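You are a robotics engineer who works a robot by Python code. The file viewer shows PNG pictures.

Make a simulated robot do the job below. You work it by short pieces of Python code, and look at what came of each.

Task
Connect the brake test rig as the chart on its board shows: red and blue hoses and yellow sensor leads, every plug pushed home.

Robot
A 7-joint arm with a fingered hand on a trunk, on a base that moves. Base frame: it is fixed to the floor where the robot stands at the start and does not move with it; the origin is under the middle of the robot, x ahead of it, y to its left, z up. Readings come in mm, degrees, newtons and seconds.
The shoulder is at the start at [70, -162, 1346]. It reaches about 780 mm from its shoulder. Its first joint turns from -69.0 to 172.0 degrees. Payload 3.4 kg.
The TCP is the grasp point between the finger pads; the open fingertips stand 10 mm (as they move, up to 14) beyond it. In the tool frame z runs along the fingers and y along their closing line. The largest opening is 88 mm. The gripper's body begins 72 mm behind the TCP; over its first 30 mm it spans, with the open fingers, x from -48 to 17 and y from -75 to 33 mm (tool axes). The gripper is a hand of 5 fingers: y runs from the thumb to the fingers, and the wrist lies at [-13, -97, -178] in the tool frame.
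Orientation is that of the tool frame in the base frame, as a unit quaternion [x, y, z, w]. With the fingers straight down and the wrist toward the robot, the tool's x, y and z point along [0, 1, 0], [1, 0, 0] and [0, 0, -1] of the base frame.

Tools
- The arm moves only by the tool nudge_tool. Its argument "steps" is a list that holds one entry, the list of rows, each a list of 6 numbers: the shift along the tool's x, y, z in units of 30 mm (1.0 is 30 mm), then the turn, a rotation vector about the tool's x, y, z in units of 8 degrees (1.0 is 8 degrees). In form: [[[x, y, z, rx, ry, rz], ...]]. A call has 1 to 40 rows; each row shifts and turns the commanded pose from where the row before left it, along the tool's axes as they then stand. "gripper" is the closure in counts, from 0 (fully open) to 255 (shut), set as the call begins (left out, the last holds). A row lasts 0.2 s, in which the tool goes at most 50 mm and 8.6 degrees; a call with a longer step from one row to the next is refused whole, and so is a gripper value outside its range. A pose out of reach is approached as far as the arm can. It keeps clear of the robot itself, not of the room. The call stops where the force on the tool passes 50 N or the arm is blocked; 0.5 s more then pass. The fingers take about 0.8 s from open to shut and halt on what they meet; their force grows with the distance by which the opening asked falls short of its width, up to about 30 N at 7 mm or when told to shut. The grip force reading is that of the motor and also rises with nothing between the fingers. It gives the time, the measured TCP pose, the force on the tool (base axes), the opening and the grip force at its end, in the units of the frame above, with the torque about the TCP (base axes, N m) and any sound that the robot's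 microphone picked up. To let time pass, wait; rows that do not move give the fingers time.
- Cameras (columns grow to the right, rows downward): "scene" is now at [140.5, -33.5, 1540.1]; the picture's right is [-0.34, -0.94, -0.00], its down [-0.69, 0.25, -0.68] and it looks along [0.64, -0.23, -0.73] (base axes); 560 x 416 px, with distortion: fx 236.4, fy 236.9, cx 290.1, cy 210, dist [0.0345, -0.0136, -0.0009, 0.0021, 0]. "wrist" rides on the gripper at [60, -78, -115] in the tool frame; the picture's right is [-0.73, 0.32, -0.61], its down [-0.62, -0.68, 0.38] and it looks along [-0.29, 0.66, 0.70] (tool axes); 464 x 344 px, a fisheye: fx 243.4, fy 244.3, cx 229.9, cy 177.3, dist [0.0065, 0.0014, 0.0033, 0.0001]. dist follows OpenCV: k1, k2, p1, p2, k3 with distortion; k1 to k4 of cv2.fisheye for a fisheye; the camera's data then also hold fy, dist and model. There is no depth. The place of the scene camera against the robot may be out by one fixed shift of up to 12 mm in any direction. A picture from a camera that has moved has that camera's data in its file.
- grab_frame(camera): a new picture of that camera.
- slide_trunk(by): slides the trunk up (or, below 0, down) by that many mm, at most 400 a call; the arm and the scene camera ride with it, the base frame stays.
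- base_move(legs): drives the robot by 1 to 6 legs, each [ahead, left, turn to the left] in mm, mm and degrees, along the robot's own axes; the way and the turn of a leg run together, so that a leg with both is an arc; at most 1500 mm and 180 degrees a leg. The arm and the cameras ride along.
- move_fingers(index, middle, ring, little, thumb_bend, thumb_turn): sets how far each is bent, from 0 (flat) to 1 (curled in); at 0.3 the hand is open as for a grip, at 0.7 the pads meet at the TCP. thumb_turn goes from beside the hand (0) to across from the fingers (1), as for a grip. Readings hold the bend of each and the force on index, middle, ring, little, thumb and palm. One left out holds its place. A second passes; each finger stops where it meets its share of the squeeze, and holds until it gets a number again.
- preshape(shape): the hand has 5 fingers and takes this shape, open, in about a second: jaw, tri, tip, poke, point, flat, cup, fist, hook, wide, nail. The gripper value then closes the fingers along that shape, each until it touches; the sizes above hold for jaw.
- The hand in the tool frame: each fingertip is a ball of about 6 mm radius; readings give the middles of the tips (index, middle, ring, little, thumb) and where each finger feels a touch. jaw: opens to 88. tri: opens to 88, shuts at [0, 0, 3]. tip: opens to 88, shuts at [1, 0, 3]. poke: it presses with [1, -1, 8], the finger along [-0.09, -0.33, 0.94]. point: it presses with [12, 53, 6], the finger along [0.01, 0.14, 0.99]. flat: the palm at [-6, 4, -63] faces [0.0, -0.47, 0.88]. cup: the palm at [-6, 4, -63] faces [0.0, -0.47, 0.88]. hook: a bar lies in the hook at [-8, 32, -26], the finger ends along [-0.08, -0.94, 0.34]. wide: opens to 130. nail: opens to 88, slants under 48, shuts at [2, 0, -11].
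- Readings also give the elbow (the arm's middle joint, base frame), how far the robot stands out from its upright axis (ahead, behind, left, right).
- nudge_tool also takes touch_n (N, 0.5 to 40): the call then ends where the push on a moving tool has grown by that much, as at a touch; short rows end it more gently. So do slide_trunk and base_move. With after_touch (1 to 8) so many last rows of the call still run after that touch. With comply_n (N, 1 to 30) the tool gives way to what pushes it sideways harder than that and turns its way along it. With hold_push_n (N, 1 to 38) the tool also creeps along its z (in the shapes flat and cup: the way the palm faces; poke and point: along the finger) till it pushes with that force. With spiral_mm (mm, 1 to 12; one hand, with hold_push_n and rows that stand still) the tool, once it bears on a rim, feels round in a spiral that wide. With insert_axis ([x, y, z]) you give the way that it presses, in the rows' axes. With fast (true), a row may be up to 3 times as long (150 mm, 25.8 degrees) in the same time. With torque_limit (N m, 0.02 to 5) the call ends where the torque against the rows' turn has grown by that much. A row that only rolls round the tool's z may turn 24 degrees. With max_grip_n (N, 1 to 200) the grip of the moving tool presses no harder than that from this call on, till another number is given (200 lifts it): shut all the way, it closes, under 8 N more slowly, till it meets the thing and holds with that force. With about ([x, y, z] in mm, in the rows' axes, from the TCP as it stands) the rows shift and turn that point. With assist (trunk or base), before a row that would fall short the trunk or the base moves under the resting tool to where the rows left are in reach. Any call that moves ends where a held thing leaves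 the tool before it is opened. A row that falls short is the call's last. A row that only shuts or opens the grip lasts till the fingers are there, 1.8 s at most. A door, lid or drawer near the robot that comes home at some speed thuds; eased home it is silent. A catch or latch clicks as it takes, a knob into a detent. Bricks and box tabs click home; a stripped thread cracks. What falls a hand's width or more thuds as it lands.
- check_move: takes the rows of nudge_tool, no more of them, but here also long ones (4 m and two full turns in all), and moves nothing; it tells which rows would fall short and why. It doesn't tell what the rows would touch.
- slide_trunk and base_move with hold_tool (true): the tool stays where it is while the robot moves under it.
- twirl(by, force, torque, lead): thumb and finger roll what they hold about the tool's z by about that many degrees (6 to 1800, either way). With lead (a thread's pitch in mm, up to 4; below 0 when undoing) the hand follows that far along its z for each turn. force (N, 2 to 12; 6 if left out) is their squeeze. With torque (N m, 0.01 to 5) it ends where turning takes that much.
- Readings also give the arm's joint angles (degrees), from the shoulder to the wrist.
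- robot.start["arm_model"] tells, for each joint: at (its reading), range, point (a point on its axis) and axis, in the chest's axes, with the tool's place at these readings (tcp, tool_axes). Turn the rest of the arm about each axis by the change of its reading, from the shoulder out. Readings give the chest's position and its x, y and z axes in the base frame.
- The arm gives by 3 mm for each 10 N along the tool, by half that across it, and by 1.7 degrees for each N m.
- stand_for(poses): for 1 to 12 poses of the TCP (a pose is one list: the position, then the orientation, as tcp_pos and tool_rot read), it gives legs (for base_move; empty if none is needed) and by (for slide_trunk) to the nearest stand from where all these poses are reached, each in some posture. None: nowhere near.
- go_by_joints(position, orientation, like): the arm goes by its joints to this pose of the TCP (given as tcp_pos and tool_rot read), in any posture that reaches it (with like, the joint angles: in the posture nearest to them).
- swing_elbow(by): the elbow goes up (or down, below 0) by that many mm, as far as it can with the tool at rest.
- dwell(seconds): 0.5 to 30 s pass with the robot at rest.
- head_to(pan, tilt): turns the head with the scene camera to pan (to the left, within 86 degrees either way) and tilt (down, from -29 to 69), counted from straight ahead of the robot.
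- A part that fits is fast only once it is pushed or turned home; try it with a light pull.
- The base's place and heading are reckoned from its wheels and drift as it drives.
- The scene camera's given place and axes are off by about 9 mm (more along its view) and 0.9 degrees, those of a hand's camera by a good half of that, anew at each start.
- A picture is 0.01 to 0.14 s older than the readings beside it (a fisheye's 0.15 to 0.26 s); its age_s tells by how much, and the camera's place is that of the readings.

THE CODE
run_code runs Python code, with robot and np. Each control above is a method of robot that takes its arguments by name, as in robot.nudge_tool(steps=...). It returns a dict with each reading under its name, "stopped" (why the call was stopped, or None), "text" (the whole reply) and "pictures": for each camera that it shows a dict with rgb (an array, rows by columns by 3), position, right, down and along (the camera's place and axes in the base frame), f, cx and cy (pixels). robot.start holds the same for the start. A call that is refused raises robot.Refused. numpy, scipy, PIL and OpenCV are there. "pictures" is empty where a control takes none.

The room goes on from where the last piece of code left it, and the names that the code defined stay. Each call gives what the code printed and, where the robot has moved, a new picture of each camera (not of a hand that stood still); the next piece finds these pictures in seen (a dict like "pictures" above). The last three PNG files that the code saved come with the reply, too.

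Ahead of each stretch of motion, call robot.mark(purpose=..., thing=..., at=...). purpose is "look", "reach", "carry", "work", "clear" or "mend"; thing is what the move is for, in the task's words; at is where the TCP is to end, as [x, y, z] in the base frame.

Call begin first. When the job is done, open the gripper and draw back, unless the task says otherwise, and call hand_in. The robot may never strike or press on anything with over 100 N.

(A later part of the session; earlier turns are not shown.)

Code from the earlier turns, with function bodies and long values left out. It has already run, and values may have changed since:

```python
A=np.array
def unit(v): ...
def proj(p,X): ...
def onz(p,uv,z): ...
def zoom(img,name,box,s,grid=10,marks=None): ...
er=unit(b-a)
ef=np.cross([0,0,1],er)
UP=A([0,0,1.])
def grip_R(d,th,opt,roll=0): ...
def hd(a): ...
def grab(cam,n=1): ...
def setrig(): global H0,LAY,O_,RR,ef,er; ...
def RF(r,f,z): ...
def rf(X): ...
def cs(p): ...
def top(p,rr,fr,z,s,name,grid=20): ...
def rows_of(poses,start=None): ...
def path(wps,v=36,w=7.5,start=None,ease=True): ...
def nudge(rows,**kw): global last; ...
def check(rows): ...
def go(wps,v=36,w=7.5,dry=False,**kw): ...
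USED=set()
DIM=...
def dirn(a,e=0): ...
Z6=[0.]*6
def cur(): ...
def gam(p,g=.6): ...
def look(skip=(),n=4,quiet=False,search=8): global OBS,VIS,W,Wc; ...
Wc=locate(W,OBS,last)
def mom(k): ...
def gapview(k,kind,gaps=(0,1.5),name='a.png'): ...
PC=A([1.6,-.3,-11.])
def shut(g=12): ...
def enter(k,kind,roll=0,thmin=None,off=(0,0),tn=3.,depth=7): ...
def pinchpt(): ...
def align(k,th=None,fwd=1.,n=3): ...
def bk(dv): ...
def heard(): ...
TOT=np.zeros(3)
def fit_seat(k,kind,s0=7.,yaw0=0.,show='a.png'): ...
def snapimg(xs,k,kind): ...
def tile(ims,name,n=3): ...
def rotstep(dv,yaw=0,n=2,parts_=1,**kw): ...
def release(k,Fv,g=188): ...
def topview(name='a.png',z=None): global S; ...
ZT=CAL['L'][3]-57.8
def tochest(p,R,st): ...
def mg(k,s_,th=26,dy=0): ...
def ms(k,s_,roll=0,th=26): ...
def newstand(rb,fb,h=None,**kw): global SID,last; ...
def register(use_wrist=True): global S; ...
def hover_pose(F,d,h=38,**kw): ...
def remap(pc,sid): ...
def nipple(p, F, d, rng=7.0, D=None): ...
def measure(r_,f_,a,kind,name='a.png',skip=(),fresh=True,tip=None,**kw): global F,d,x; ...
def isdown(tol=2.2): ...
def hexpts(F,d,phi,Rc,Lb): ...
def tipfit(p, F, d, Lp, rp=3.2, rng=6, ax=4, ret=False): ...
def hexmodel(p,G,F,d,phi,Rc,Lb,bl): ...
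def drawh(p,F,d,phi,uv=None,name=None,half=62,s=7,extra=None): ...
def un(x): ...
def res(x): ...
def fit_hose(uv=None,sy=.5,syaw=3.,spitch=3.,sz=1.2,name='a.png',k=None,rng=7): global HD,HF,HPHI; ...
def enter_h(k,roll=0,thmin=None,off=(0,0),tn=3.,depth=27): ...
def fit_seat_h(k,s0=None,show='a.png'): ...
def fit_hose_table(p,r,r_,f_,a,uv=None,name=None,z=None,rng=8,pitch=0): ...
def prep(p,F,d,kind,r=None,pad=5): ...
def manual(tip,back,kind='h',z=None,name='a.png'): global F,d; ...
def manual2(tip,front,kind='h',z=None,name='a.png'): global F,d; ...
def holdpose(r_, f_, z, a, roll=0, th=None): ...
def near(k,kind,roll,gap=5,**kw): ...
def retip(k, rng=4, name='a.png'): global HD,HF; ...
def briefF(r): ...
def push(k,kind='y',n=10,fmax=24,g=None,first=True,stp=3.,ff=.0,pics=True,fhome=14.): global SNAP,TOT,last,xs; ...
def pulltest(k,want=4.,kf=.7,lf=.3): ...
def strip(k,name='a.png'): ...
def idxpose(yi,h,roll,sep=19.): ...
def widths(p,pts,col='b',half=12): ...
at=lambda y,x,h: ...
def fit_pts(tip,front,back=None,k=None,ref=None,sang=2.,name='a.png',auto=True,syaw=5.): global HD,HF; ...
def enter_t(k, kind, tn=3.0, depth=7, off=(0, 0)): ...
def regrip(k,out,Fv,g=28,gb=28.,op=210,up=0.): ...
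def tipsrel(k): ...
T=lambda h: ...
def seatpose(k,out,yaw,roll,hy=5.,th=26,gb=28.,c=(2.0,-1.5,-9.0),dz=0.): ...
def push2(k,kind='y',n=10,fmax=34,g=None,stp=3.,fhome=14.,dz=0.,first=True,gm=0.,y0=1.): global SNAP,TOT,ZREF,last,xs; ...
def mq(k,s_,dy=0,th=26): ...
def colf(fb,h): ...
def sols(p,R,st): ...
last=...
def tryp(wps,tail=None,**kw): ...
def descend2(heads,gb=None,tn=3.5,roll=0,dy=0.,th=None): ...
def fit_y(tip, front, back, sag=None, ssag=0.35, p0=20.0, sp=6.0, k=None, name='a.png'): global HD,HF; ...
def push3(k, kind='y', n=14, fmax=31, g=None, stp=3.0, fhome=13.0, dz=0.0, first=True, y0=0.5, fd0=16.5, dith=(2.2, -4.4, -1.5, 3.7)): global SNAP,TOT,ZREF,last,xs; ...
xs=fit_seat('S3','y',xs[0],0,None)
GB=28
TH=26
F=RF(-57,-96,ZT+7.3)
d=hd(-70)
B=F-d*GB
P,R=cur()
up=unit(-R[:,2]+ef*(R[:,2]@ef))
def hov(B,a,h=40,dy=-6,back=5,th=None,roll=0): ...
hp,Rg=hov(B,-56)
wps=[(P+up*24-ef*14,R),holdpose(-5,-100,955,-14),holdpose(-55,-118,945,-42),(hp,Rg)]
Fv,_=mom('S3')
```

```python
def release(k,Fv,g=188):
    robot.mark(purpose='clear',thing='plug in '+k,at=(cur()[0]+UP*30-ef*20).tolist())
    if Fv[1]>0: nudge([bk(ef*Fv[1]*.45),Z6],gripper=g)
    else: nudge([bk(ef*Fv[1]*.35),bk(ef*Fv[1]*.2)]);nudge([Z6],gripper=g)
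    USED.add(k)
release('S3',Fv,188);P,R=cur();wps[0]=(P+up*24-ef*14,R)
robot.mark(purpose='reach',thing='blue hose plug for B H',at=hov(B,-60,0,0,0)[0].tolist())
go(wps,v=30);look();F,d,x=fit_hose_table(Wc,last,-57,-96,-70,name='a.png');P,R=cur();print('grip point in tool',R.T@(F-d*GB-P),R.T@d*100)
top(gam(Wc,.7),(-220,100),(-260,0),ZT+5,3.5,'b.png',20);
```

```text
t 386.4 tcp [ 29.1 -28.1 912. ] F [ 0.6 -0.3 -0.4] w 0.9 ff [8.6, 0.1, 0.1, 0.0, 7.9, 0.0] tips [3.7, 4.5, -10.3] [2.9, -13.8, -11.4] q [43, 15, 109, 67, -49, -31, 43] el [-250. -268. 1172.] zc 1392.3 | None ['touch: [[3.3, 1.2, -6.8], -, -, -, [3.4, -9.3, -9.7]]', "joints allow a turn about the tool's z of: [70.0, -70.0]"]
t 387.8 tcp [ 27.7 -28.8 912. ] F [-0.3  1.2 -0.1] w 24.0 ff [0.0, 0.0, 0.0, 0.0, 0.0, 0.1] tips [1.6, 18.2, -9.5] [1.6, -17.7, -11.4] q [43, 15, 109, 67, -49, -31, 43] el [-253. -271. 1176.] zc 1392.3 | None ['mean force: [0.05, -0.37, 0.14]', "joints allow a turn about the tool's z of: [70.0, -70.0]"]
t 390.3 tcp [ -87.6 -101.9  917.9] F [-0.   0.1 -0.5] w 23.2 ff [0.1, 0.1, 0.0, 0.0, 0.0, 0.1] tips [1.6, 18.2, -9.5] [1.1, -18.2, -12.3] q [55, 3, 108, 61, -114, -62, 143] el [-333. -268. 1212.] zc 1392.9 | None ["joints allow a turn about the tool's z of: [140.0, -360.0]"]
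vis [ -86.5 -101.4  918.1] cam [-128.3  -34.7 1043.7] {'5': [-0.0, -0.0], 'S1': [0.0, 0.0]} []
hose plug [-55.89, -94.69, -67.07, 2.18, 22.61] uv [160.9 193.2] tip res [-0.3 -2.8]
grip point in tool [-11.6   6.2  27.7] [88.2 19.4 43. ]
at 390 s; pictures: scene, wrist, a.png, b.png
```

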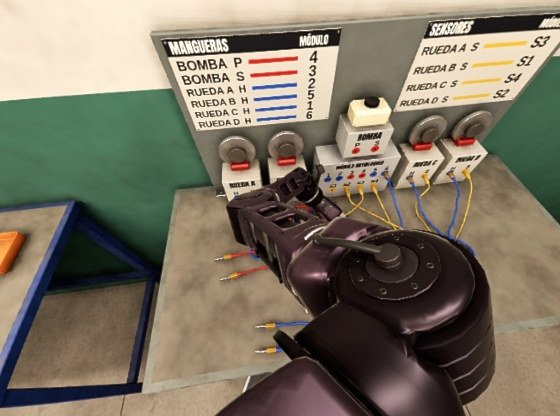

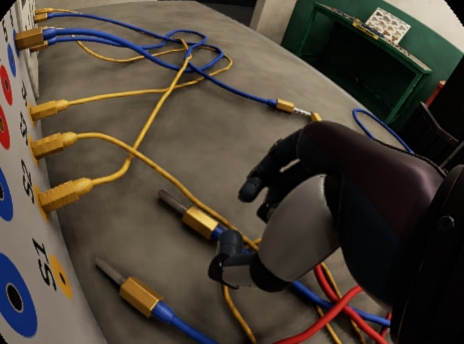

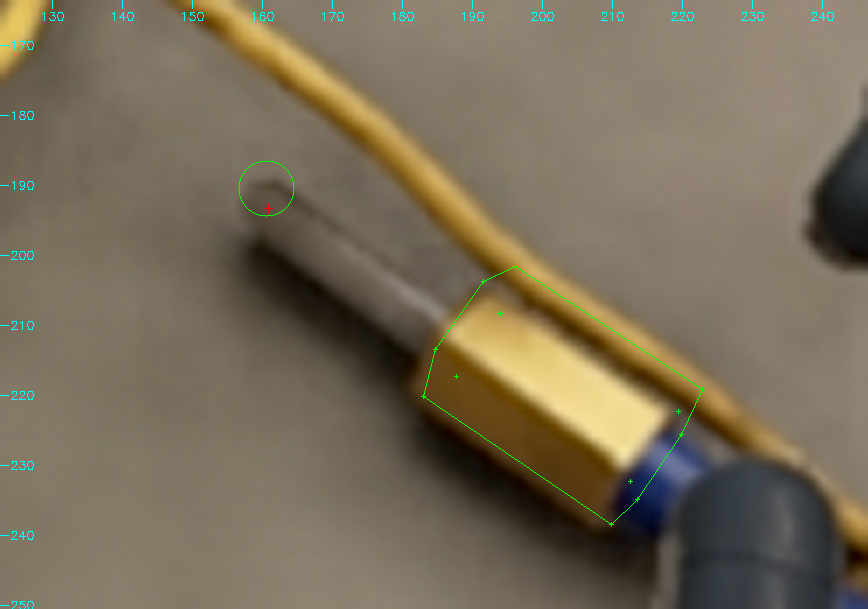

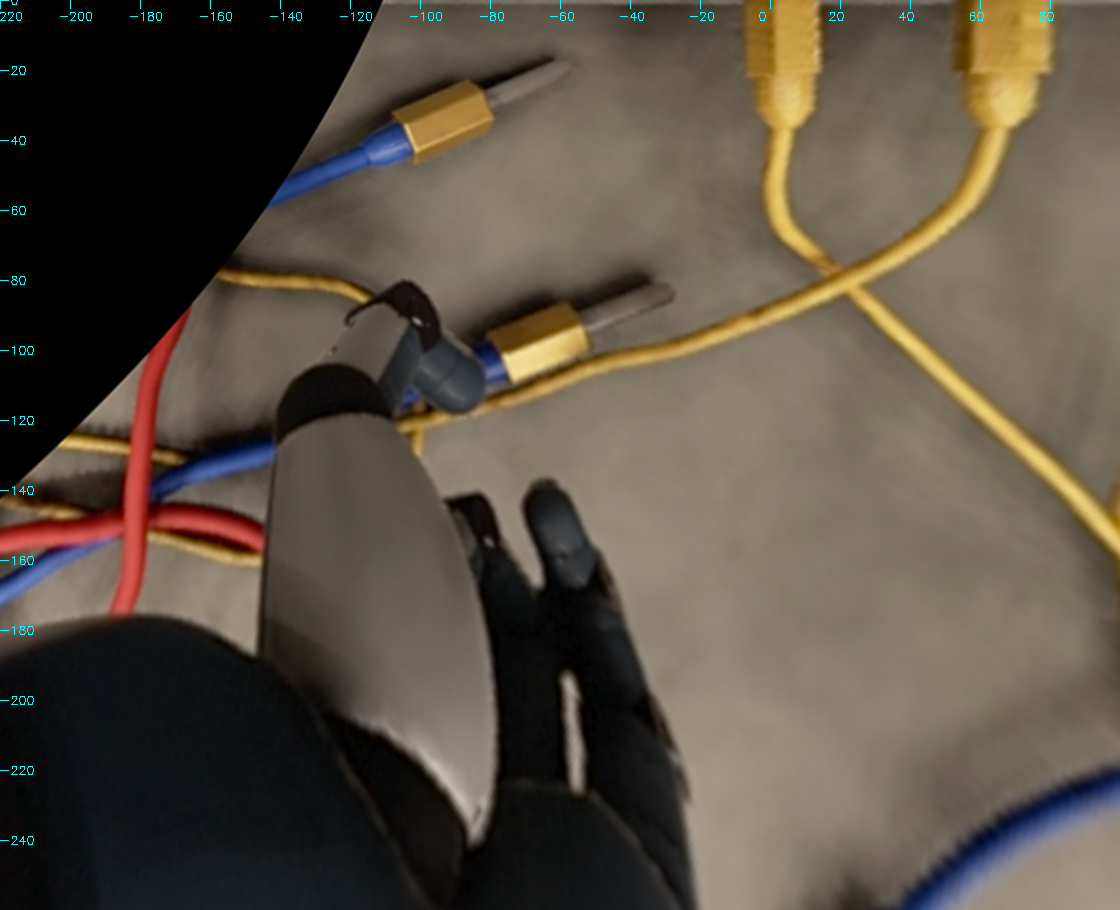

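```python
manual2((160.9,193.2),(187.8,212.8),name='a.png')
if descend2((-63,-60,-57),gb=29,dy=-3.5,th=24,roll=-3):
    ok=isdown();print(ok);drawh(Wc,F,d,0,None,'b.png',half=90,s=5);P,R=cur();print('tips',rf(P+R@A(last['fingertips'][0]))[2]-ZT,rf(P+R@A(last['fingertips'][4]))[2]-ZT)
```

```text
manual [-56.8 -92.6 888.1] heading -68.1 len 26.3
heading -63
t 392.8 tcp [-82.9 -98.6 879.6] F [-0.   0.3 -0.2] w 23.2 ff [0.1, 0.0, 0.0, 0.0, 0.0, 0.0] tips [1.5, 16.9, -9.6] [1.1, -18.2, -12.3] q [48, 17, 108, 30, -115, -76, 161] el [-250. -251. 1192.] zc 1392.8 | stopped in row 10: the force on the tool changed by as much as was asked; the commanded pose now lies on the row's line, as far along as the tool got ["joints allow a turn about the tool's z of: [20.0, -150.0]", "stopped in row 10: the force on the tool changed by as much as was asked; the commanded pose now lies on the row's line, as far along as the tool got"]
tips over bench 9.6 grip point in tool [ 1.3  3.2 -8.4]
False
tips 9.091578724927103 9.729694879044018
at 393 s; pictures: scene, wrist, a.png, b.png
```

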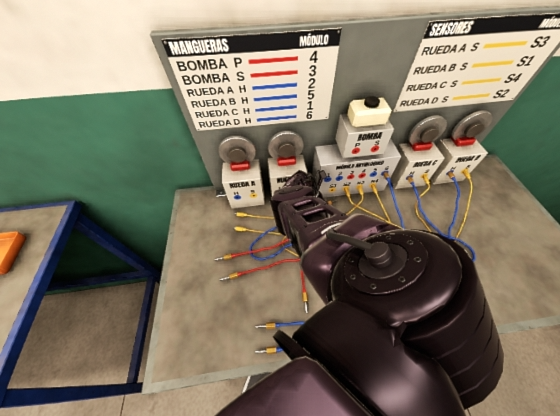

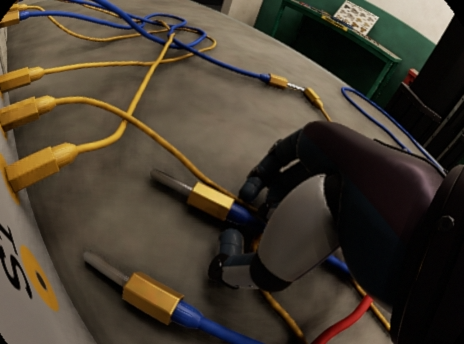

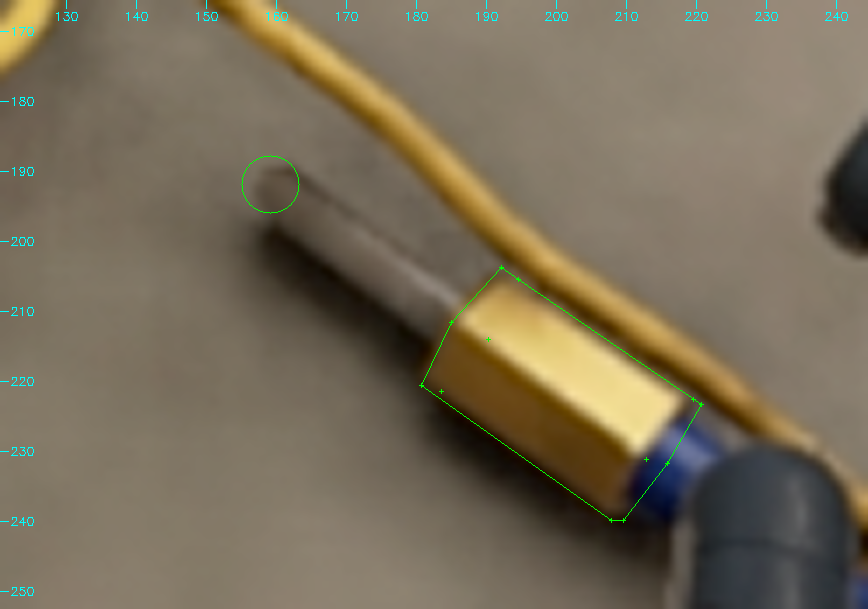

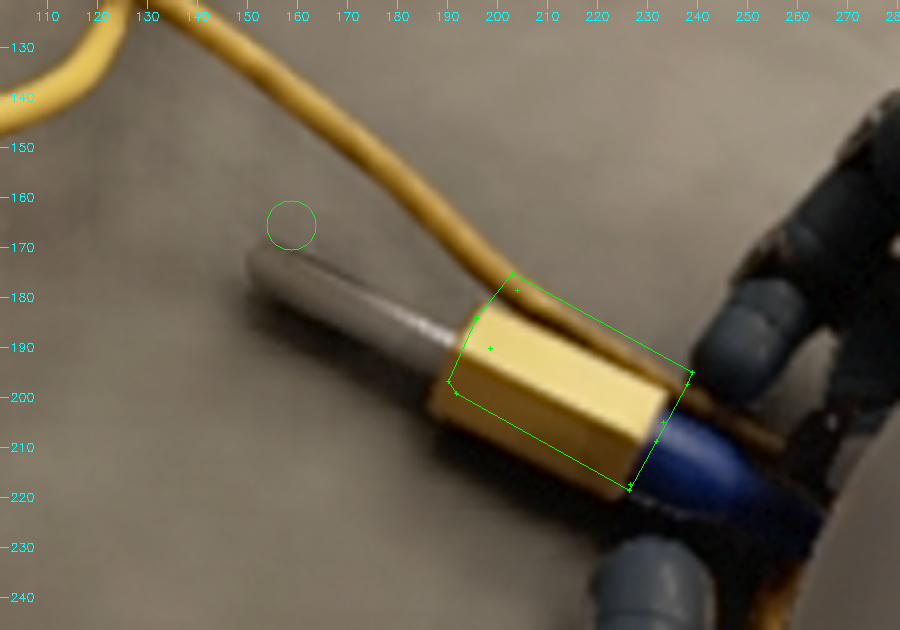

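```python
import inspect
print(DIM,PC,TH,GB)
look()
from PIL import Image
zoom(gam(Wc,.7),(60,90,330,290),4,'a.png') if False else None
```

```text
{'y': {'rb': 6.2, 'Lb': 23.0, 'r2': 5.2, 'L2': 5.0, 'L3': 13.0, 'rc': 2.2, 'Lp': 9.5, 'rp': 2.3}, 'h': {'rb': 7.4, 'Lb': 23.0, 'r2': 5.8, 'L2': 5.0, 'L3': 14.0, 'rc': 3.5, 'Lp': 31.0, 'rp': 3.2}} [  1.6  -0.3 -11. ] 26 28
vis [-82.  -99.6 879.7] cam [-114.7  -21.3 1001.3] {'S1': [-0.0, 0.0]} []
(img, name, box, s, grid=10, marks=None)
at 393 s; pictures: none, as the robot has not moved
```

```python
zoom(gam(Wc,.7)['rgb'],'b.png',(110,110,350,290),4)
manual2((154,174.5),(192.5,192))
topview('c.png')
P,R=cur();print('grip point in tool',R.T@(F-d*GB-P),R.T@d*100)
```

```text
manual [-58.  -88.1 888.1] heading -61.3 len 25.8
grip point in tool [ 2.2  1.9 -8.1] [91.3 -2.5 40.7]
at 393 s; pictures: b.png, a.png, c.png
```

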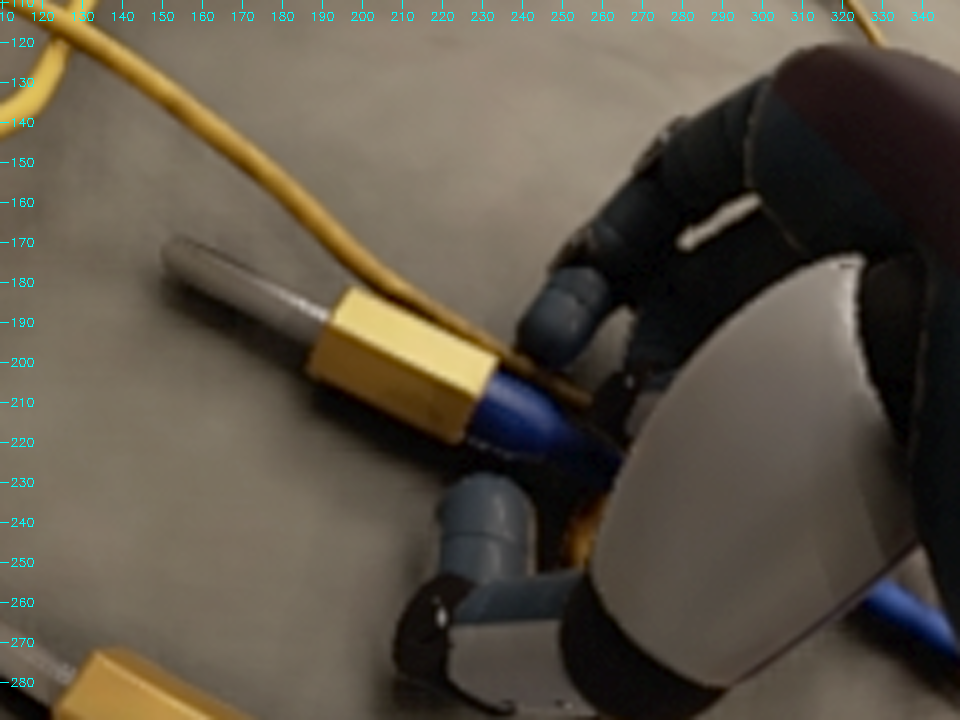

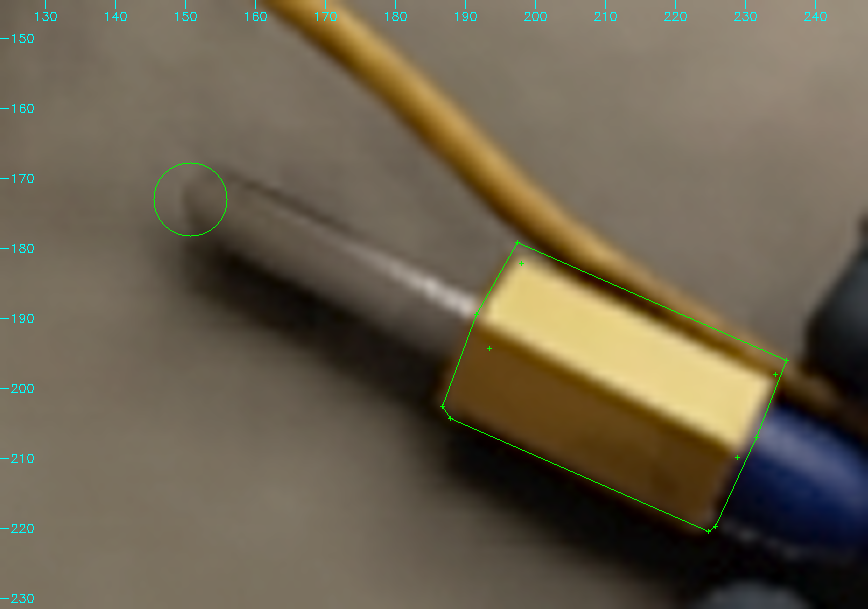

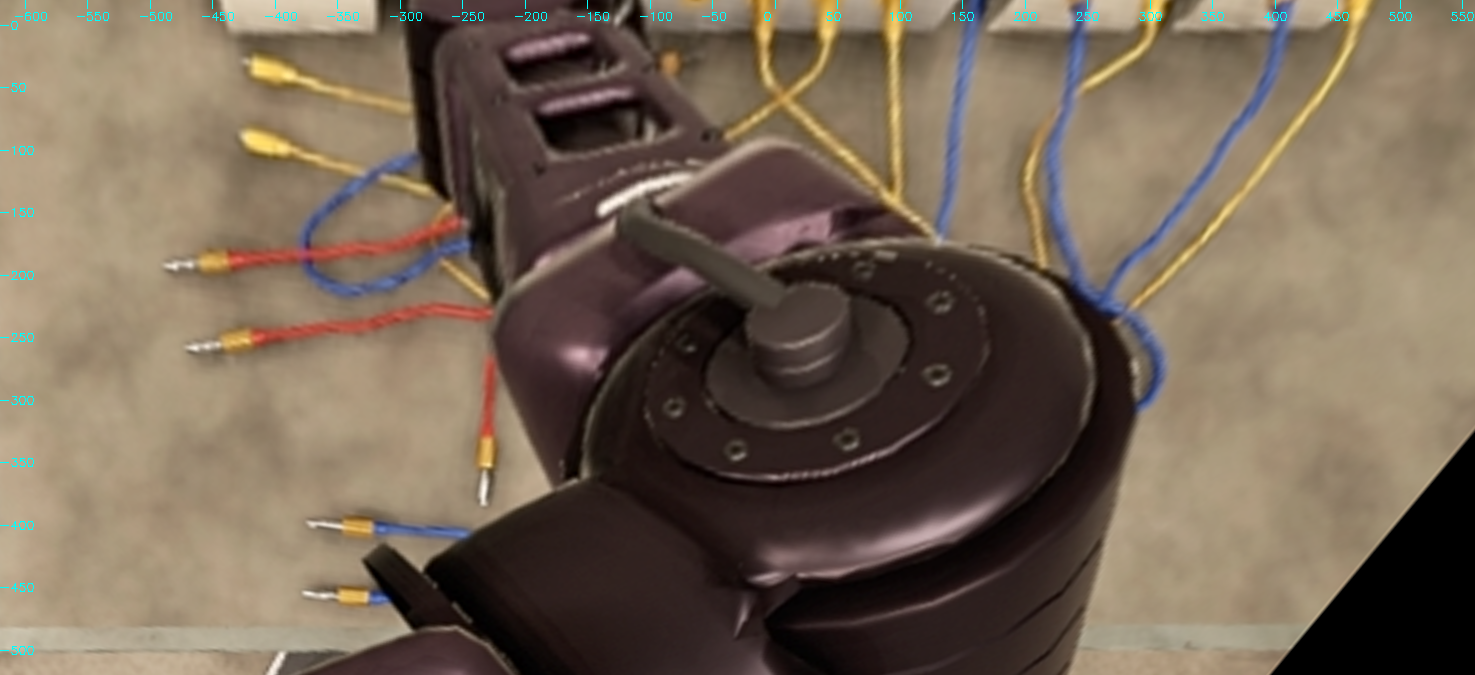

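```python
P,R=cur();robot.mark(purpose='reach',thing='blue hose plug (for B H)',at=P.tolist())
shut(16)
look()
print(last['text'])
zoom(gam(Wc,.7)['rgb'],'b.png',(110,110,350,290),4)
```

```text
t 396.3 tcp [-82.  -98.1 877.7] F [ 0.6 -1.3  2. ] w 1.9 ff [9.1, 0.0, 0.0, 0.1, 15.5, 0.0] tips [3.3, 4.4, -8.8] [2.6, -12.4, -11.9] q [47, 18, 108, 27, -115, -76, 162] el [-246. -251. 1194.] zc 1392.7 | None ['mean force: [-1.63, 0.97, 2.36]', 'touch: [[2.8, 0.9, -10.1], -, -, -, [5.0, -9.7, -10.2]]', "joints allow a turn about the tool's z of: [10.0, -150.0]"]
vis [-81.3 -98.6 877.9] cam [-113.8  -21.5 1000.3] {'S1': [-0.0, 0.0]} []
time_s: 396.3
tcp_pos: [824.3, -169.1, 877.7]
tool_rot: [0.726, -0.654, 0.143, 0.156]
ft_force: [-1.4, -0.1, 2.0]
mean force: [-1.63, 0.97, 2.36]
wrist_torque: [-0.04, -0.25, 0.07]
width: 1.9
grasp_force: 16.1
shape: nail
bend: [0.75, 1.0, 1.0, 1.0, 0.5, 1.0]
finger forces: [9.1, 0.0, 0.0, 0.1, 15.5, 0.0]
fingertips: [[3.3, 4.4, -8.8], [-7.4, -2.4, -48.6], [-20.9, -4.2, -54.0], [-31.0, -5.9, -57.6], [2.6, -12.4, -11.9]]
touch: [[2.8, 0.9, -10.1], -, -, -, [5.0, -9.7, -10.2]]
joint angles: [47.2, 17.9, 107.6, 27.1, -114.6, -75.8, 162.3]
elbow: [742.6, 39.6, 1193.6]
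joints allow a turn about the tool's z of: [10.0, -150.0]
trunk travel left (down, up): [-879.0, 61.0]
robot x, y, heading: [392.6, 220.7, 18.1]
stands out: [465.0, 261.0, 261.0, 545.0]
chest position: [394.9, 220.7, 1392.7]
chest axes: [[0.9503, 0.3114, -0.0002], [-0.3114, 0.9503, 0.0014], [0.0006, -0.0013, 1.0]]
head pan, tilt: [-48.0, 55.0]
at 396 s; pictures: scene, wrist, b.png
```

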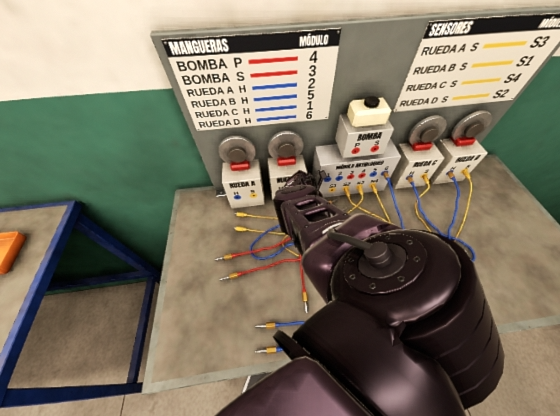

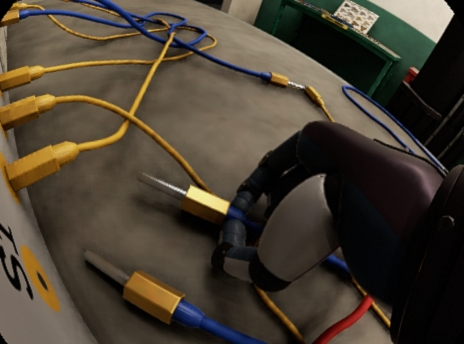

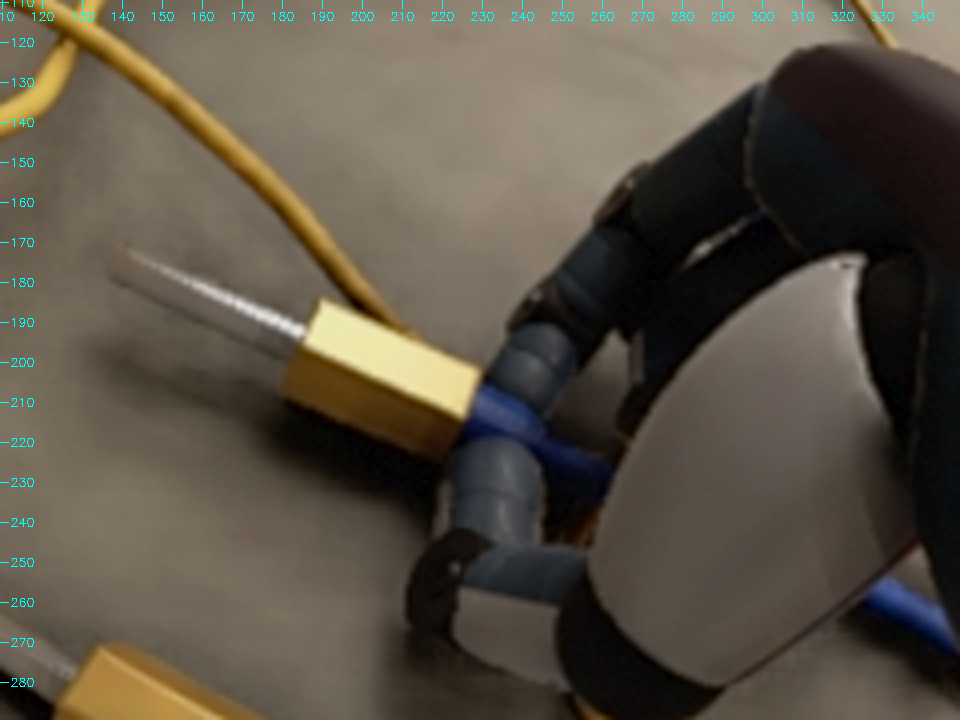

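```python
P,R=cur();robot.mark(purpose='mend',thing='blue hose plug (for B H)',at=(P+UP*3).tolist())
nudge([Z6,Z6,bk(UP*2),bk(UP*2),Z6],gripper=200)
look()
P,R=cur();print([ (P+R@A(last['fingertips'][i]))[2]-ZT for i in (0,4)])
zoom(gam(Wc,.6)['rgb'],'b.png',(110,110,350,290),4)
```

```text
t 398.0 tcp [-80.9 -99.8 880.7] F [ 0.4 -0.9  0.4] w 20.6 ff [0.0, 0.0, 0.0, 0.1, 0.0, 0.1] tips [2.4, 16.9, -12.0] [2.3, -16.7, -11.0] q [48, 17, 108, 31, -114, -76, 160] el [-252. -251. 1195.] zc 1391.9 | None ["joints allow a turn about the tool's z of: [20.0, -150.0]"]
vis [-81.8 -99.8 880.7] cam [-113.9  -21.2 1002.3] {'S1': [-0.0, -0.0]} []
[np.float64(12.614368497254304), np.float64(10.075199159727845)]
at 398 s; pictures: scene, wrist, b.png
```

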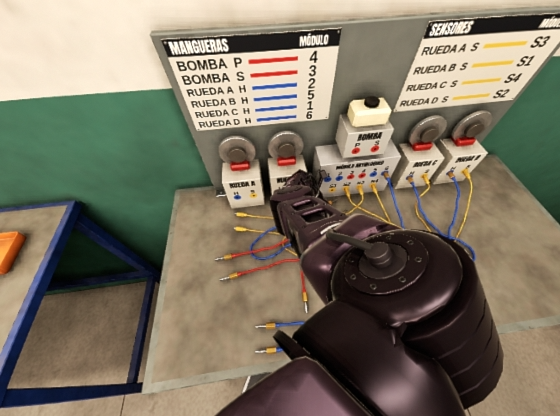

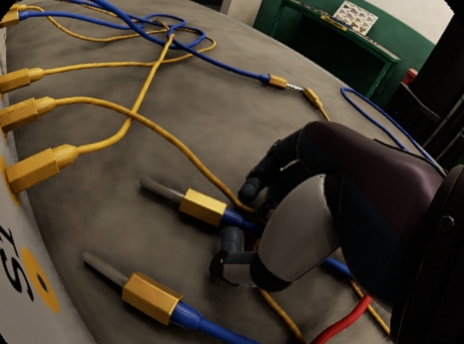

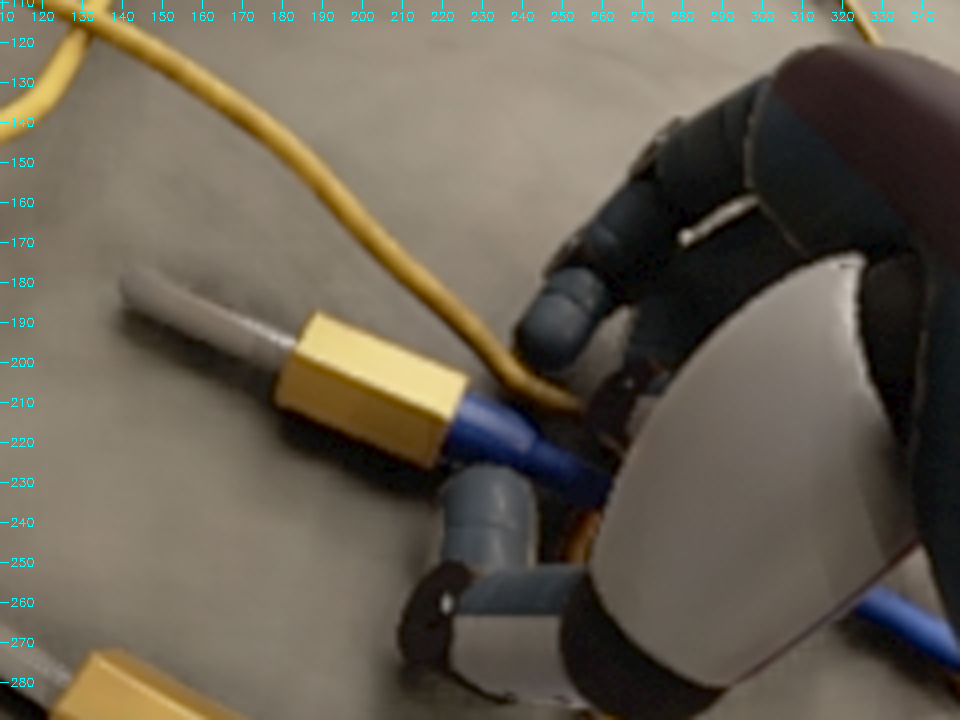

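```python
manual2((143.5,182.5),(183.5,200))
P,R=cur();B=F-d*GB;s_=np.cross(d,UP)
fr=lambda v:A([(v-B)@d,(v-B)@s_,v[2]-ZT])
print('grip point in tool',R.T@(B-P),R.T@d*100)
for uv in[(200,165),(215,178),(228,190),(238,203),(246,208),(255,211)]: print(uv,fr(onz(Wc,A(uv,float),ZT+2.2)),fr(onz(Wc,A(uv,float),ZT+5)))
for i in range(5): print(i,fr(P+R@A(last['fingertips'][i])),proj(Wc,P+R@A(last['fingertips'][i])))
print('cam',fr(Wc['position']))
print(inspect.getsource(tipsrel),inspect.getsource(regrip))
```

```text
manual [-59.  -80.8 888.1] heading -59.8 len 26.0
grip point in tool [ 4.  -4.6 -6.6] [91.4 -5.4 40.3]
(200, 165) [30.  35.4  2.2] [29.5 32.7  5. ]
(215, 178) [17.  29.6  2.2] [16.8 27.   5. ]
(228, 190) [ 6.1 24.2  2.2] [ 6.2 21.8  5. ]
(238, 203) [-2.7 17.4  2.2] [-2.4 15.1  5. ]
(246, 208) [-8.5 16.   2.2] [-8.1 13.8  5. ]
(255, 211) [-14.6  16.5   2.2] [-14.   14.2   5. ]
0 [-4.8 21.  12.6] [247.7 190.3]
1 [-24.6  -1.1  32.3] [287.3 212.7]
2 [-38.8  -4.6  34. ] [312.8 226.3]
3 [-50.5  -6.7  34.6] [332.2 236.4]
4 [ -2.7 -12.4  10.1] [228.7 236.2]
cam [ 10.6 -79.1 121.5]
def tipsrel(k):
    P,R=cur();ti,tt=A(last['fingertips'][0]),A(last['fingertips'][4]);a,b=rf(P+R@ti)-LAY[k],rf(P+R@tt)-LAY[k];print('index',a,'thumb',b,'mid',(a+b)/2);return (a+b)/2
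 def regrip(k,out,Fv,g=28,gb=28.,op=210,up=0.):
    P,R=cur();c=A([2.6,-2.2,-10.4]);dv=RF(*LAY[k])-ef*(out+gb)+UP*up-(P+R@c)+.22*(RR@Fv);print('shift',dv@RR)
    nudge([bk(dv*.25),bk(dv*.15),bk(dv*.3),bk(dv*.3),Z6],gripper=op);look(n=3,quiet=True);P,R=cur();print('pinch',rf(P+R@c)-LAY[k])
at 398 s; pictures: a.png
```

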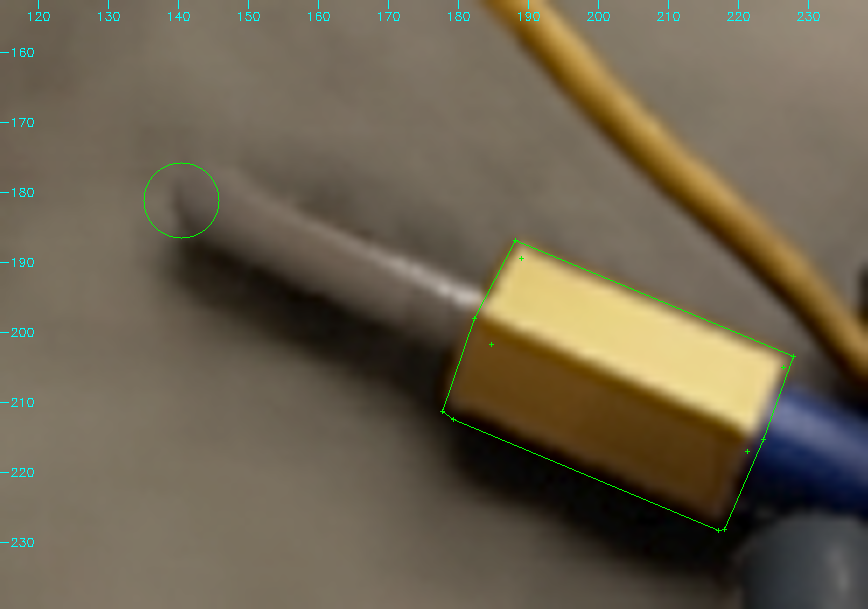

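```python
B=F-d*GB
Rg=grip_R(hd(-60),26,'A',0);gp=B+s_*(-.5)-Rg@PC
robot.mark(purpose='mend',thing='blue hose plug (for B H)',at=gp.tolist())
ps=path([(gp+UP*4.5,Rg)],v=2.5,w=1.5,ease=False)+[(gp+UP*4.5,Rg)]
nudge(rows_of(ps),gripper=217)
look();P,R=cur()
for i in (0,4): print(i,fr(P+R@A(last['fingertips'][i])),proj(Wc,P+R@A(last['fingertips'][i])))
zoom(gam(Wc,.6)['rgb'],'b.png',(110,110,350,290),4)
```

```text
t 399.5 tcp [-80.8 -93.7 883.8] F [ 0.3  0.  -1.6] w 14.7 ff [0.0, 0.1, 0.0, 0.0, 0.0, 0.0] tips [2.5, 15.4, -9.2] [1.1, -14.5, -11.1] q [49, 12, 107, 39, -114, -70, 156] el [-275. -259. 1194.] zc 1391.8 | None ["joints allow a turn about the tool's z of: [30.0, -360.0]"]
vis [-80.3 -92.7 884.2] cam [-117.1  -23.  1009.7] {'S1': [0.0, 0.0]} []
0 [ 1.8 14.9 12.8] [243.9 193.5]
4 [ -0.2 -15.   13.9] [231.8 234. ]
at 399 s; pictures: scene, wrist, b.png
```

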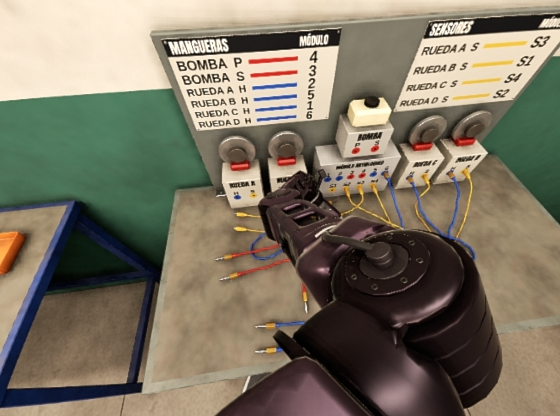

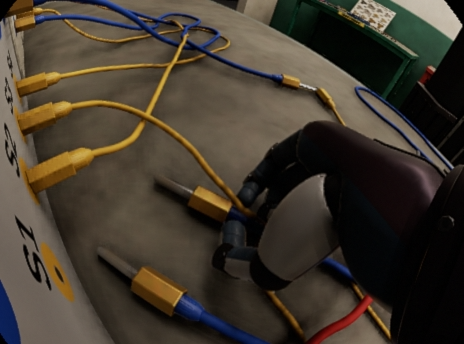

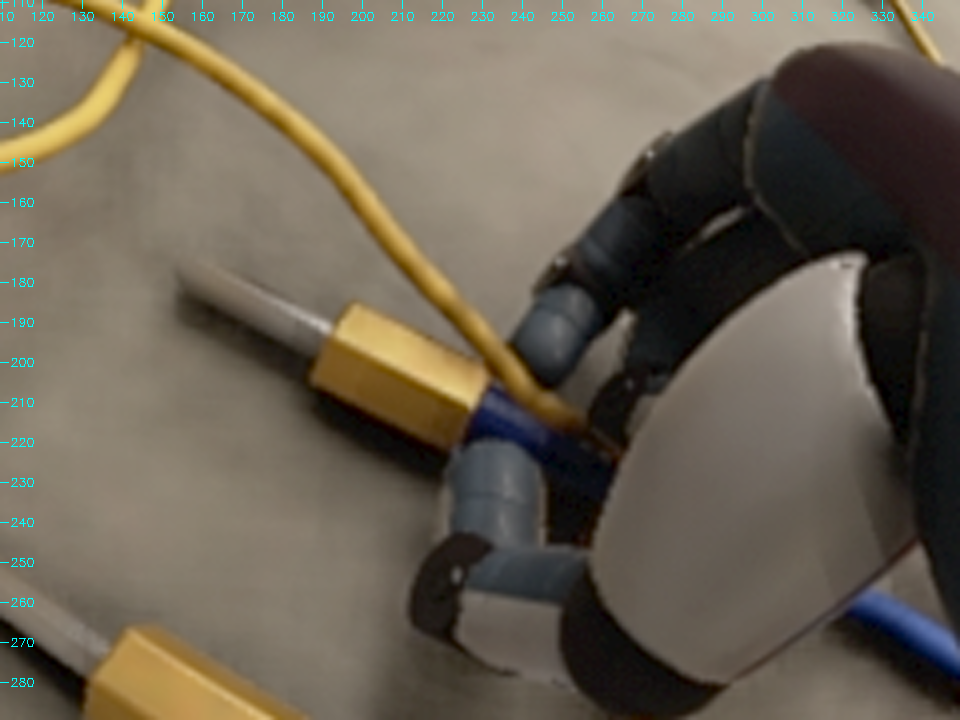

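```python
robot.mark(purpose='mend',thing='blue hose plug (for B H)',at=(gp+UP*18+d*8).tolist())
ps=[(gp+UP*8+s_*2,Rg),(gp+UP*13+s_*2+d*2,Rg),(gp+UP*18+s_*1+d*5,Rg),(gp+UP*19+d*8,Rg),(gp+UP*19+d*8,Rg)]
nudge(rows_of(ps),gripper=204)
look();P,R=cur()
for i in (0,4): print(i,fr(P+R@A(last['fingertips'][i])),proj(Wc,P+R@A(last['fingertips'][i])))
zoom(gam(Wc,.6)['rgb'],'b.png',(110,110,350,290),4)
```

```text
t 400.8 tcp [-73.8 -89.7 896.6] F [ 0.8 -0.3  0.5] w 18.0 ff [0.0, 0.0, 0.0, 0.0, 0.0, 0.0] tips [2.0, 14.8, -10.8] [2.1, -15.0, -11.4] q [50, 12, 106, 43, -113, -69, 153] el [-281. -257. 1196.] zc 1391.9 | None ["joints allow a turn about the tool's z of: [40.0, -360.0]"]
vis [-73.9 -89.7 896.4] cam [-110.7  -20.3 1022.1] {'S1': [-0.0, -0.0]} []
0 [ 7.7 15.  26.2] [245.9 193.8]
4 [  7.6 -14.8  26.8] [230.5 233.7]
at 401 s; pictures: scene, wrist, b.png
```

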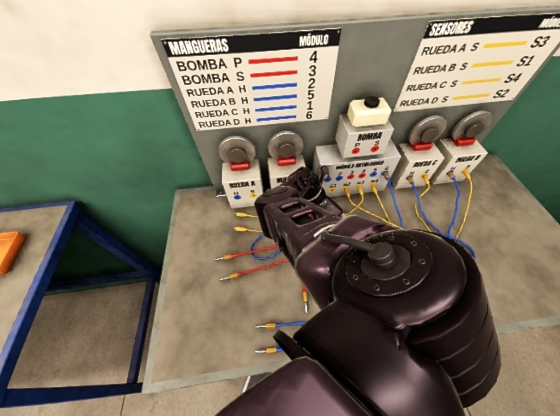

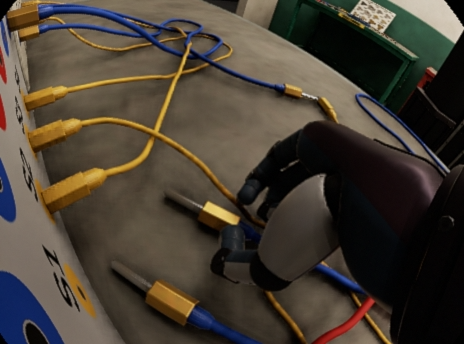

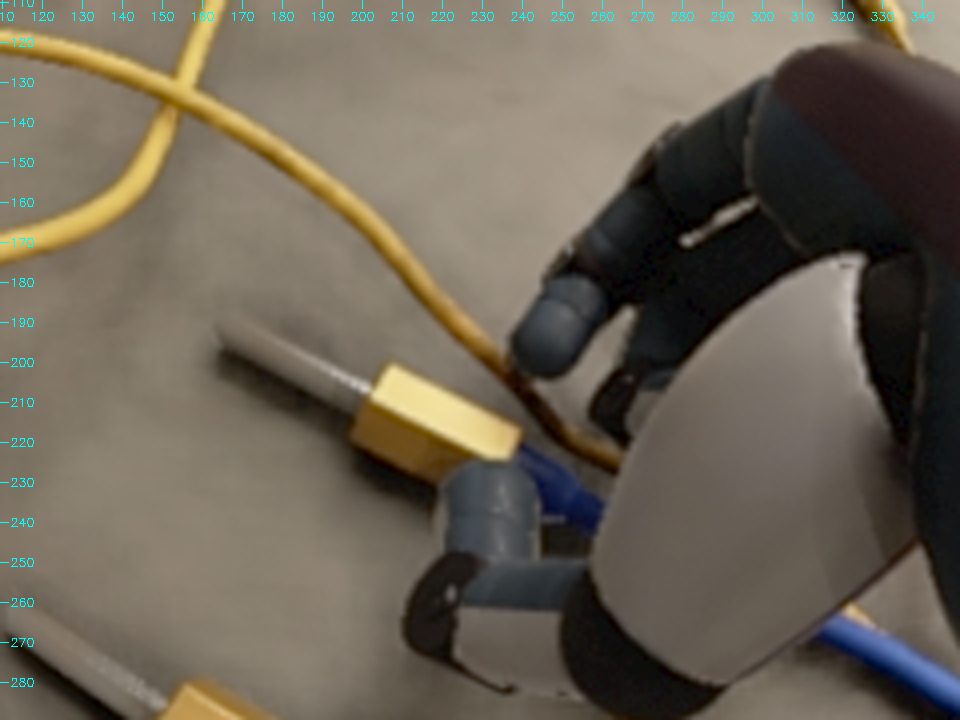

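```python
manual2((168,194),(201.5,211.5),name=None)
P,R=cur();B=F-d*GB;s_=np.cross(d,UP)
for uv in[(195,157),(205,170),(213,181),(226,193),(237,203),(246,215),(252,220),(262,224)]: print(uv,*[fr(onz(Wc,A(uv,float),ZT+z)) for z in(2.2,8,14)])
for i in range(5): print(i,fr(P+R@A(last['fingertips'][i])))
print('cam',fr(Wc['position']))
S=grab('scene',3);c=proj(cs(S),B);zoom(gam(cs(S),.8)['rgb'],'a.png',(c[0]-40,c[1]-35,c[0]+50,c[1]+35),10,marks=[c])
```

```text
manual [-56.9 -82.4 888.1] heading -63.4 len 25.2
(195, 157) [55.7 44.2  2.2] [53.7 39.   8. ] [51.6 33.7 14. ]
(205, 170) [43.  36.7  2.2] [41.5 31.9  8. ] [40.  26.8 14. ]
(213, 181) [33.2 30.6  2.2] [32.2 26.   8. ] [31.1 21.3 14. ]
(226, 193) [20.5 26.   2.2] [20.  21.6  8. ] [19.4 17.  14. ]
(237, 203) [10.2 22.3  2.2] [10.1 18.1  8. ] [10.  13.7 14. ]
(246, 215) [ 0.9 16.5  2.2] [ 1.2 12.5  8. ] [ 1.5  8.3 14. ]
(252, 220) [-4.3 14.9  2.2] [-3.8 11.   8. ] [-3.3  6.9 14. ]
(262, 224) [-11.8  15.5   2.2] [-11.   11.5   8. ] [-10.1   7.4  14. ]
0 [ 7.4 13.9 26.2]
1 [-14.2  -3.2  49.6]
2 [-29.4  -5.   47.8]
3 [-40.3  -5.   49.3]
4 [  5.5 -15.9  26.8]
cam [  7.7 -79.7 141.3]
at 401 s; pictures: a.png
```

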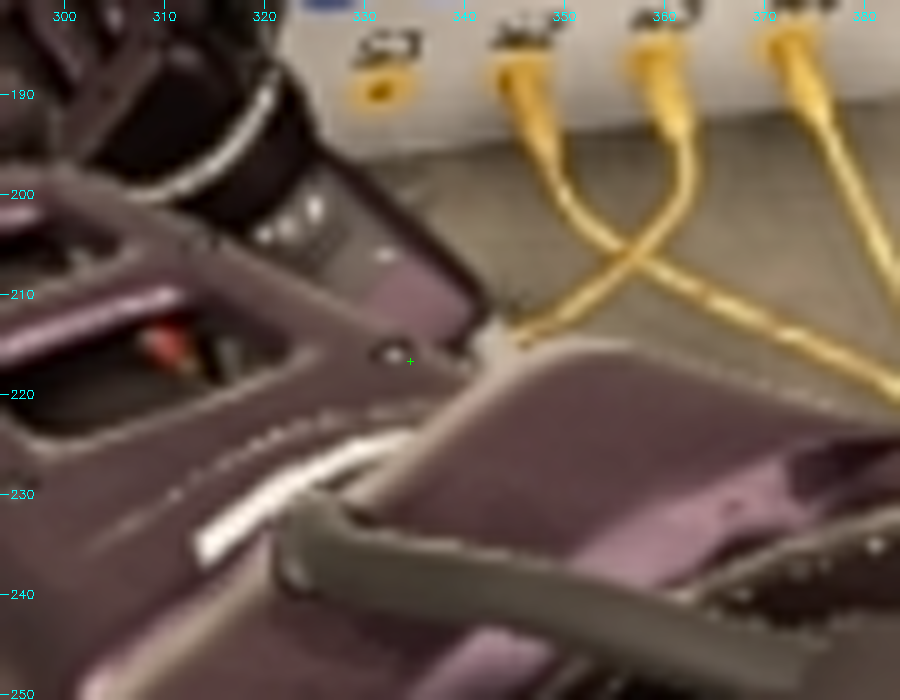

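```python
d=hd(-62);B=F-d*GB;s_=np.cross(d,UP)
def pp(al,lat,h,a): 
    Rg=grip_R(hd(a),26,'A',0);return B+d*al+s_*lat+UP*(h-7.3)-Rg@PC,Rg
wps=[pp(18,-1,24,-55),pp(24,-1,18,-53),pp(24,-1,11,-53)]
camT=A([60,-78,-115.])
for w in wps: print(rf(w[0]+w[1]@camT))
robot.mark(purpose='mend',thing='blue hose plug (for B H)',at=wps[-1][0].tolist())
ps=path(wps,v=6,w=3);rows=rows_of(ps);print(check(rows)[:80])
nudge(rows,gripper=198,touch_n=4)
look();P,R=cur()
for i in (0,4): print(i,fr(P+R@A(last['fingertips'][i])),proj(Wc,P+R@A(last['fingertips'][i])))
zoom(gam(Wc,.6)['rgb'],'b.png',(110,110,350,290),4)
```

```text
[-105.1  -18.6 1023.9]
[-102.1  -17.2 1017.9]
[-102.1  -17.2 1010.9]
every row is in reach
fingertips at the last pose, as now bent (base frame): [[8
t 401.8 tcp [-72.  -88.5 895.2] F [-0.1  0.1  0. ] w 19.3 ff [0.1, 0.1, 0.0, 0.0, 0.1, 0.0] tips [1.5, 15.9, -10.0] [1.5, -16.1, -11.1] q [50, 12, 106, 44, -112, -68, 152] el [-282. -256. 1194.] zc 1391.9 | stopped in row 2: the force on the tool changed by as much as was asked; the commanded pose now lies on the row's line, as far along as the tool got ["joints allow a turn about the tool's z of: [40.0, -360.0]", "stopped in row 2: the force on the tool changed by as much as was asked; the commanded pose now lies on the row's line, as far along as the tool got"]
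vis [-72.7 -87.8 895.4] cam [-110.1  -19.5 1021.5] {'5': [-0.0, -0.0], 'S1': [0.0, -0.0]} []
0 [ 9.1 13.4 24.1] [246.2 193.5]
4 [  7.2 -18.5  25.3] [230.3 236.1]
at 402 s; pictures: scene, wrist, b.png
```

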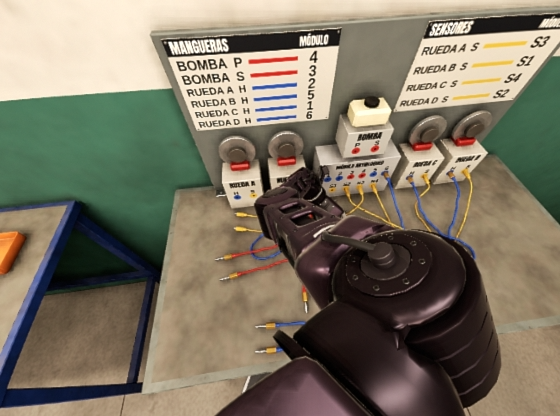

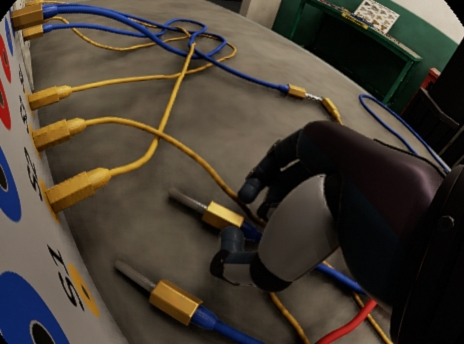

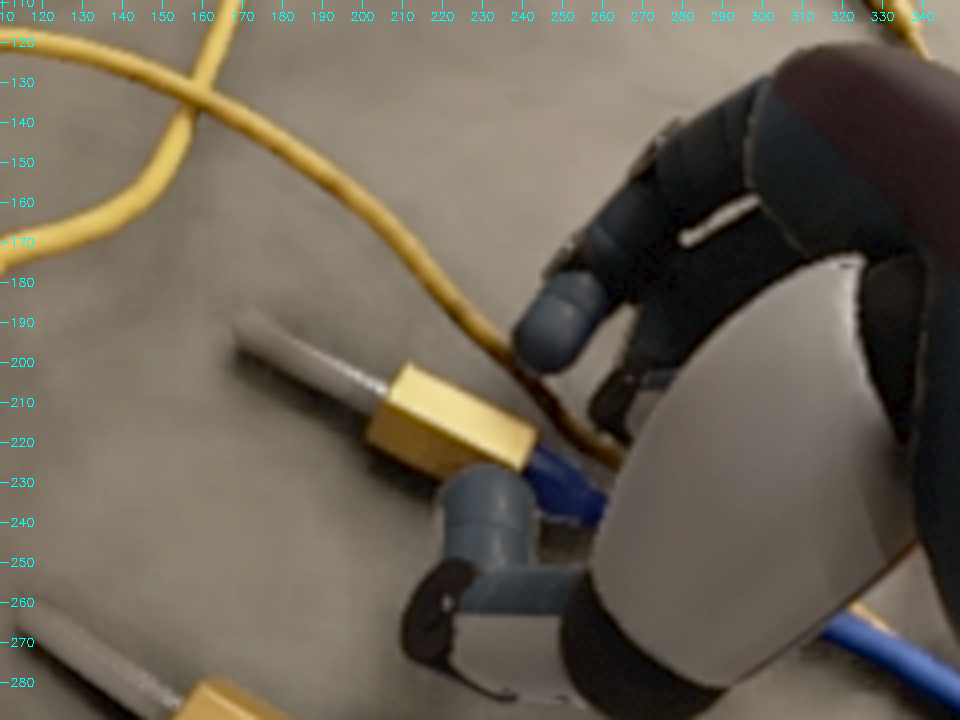

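```python
wps=[pp(11,-1,25,-52),pp(20,-1,23,-47),pp(24,-1,17,-46),pp(24,-1,11,-46)]
for w in wps: print(rf(w[0]+w[1]@camT),rf(w[0]+w[1]@A([-13,-97,-178])))
robot.mark(purpose='mend',thing='blue hose plug (for B H)',at=wps[-1][0].tolist())
ps=path(wps,v=6,w=3);rows=rows_of(ps);print(check(rows)[:80])
nudge(rows,touch_n=5)
look();P,R=cur()
for i in (0,4): print(i,fr(P+R@A(last['fingertips'][i])),proj(Wc,P+R@A(last['fingertips'][i])))
zoom(gam(Wc,.6)['rgb'],'b.png',(110,110,350,290),4)
```

```text
[-114.7  -24.  1024.9] [-199.9  -66.4 1049.5]
[-112.3  -23.7 1022.9] [-193.5  -73.4 1047.5]
[-109.9  -22.7 1016.9] [-190.1  -73.8 1041.5]
[-109.9  -22.7 1010.9] [-190.1  -73.8 1035.5]
every row is in reach
fingertips at the last pose, as now bent (base frame): [[8
t 403.7 tcp [-57.4 -82.9 882.7] F [0.7 0.5 1.1] w 19.5 ff [0.0, 0.1, 0.0, 0.0, 0.0, 0.0] tips [1.7, 15.2, -10.3] [1.5, -16.1, -11.1] q [47, 9, 104, 49, -110, -58, 141] el [-290. -271. 1182.] zc 1391.9 | None ["joints allow a turn about the tool's z of: [80.0, -360.0]"]
vis [-57.7 -81.9 883. ] cam [-111.3  -23.  1008. ] {'3': [-0.0, -0.1], '4': [-0.0, 0.2], 'S1': [0.0, -0.0]} []
0 [28.8 14.6 12.3] [245.9 193.9]
4 [ 19.7 -15.4  12.6] [230.3 236. ]
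at 404 s; pictures: scene, wrist, b.png
```

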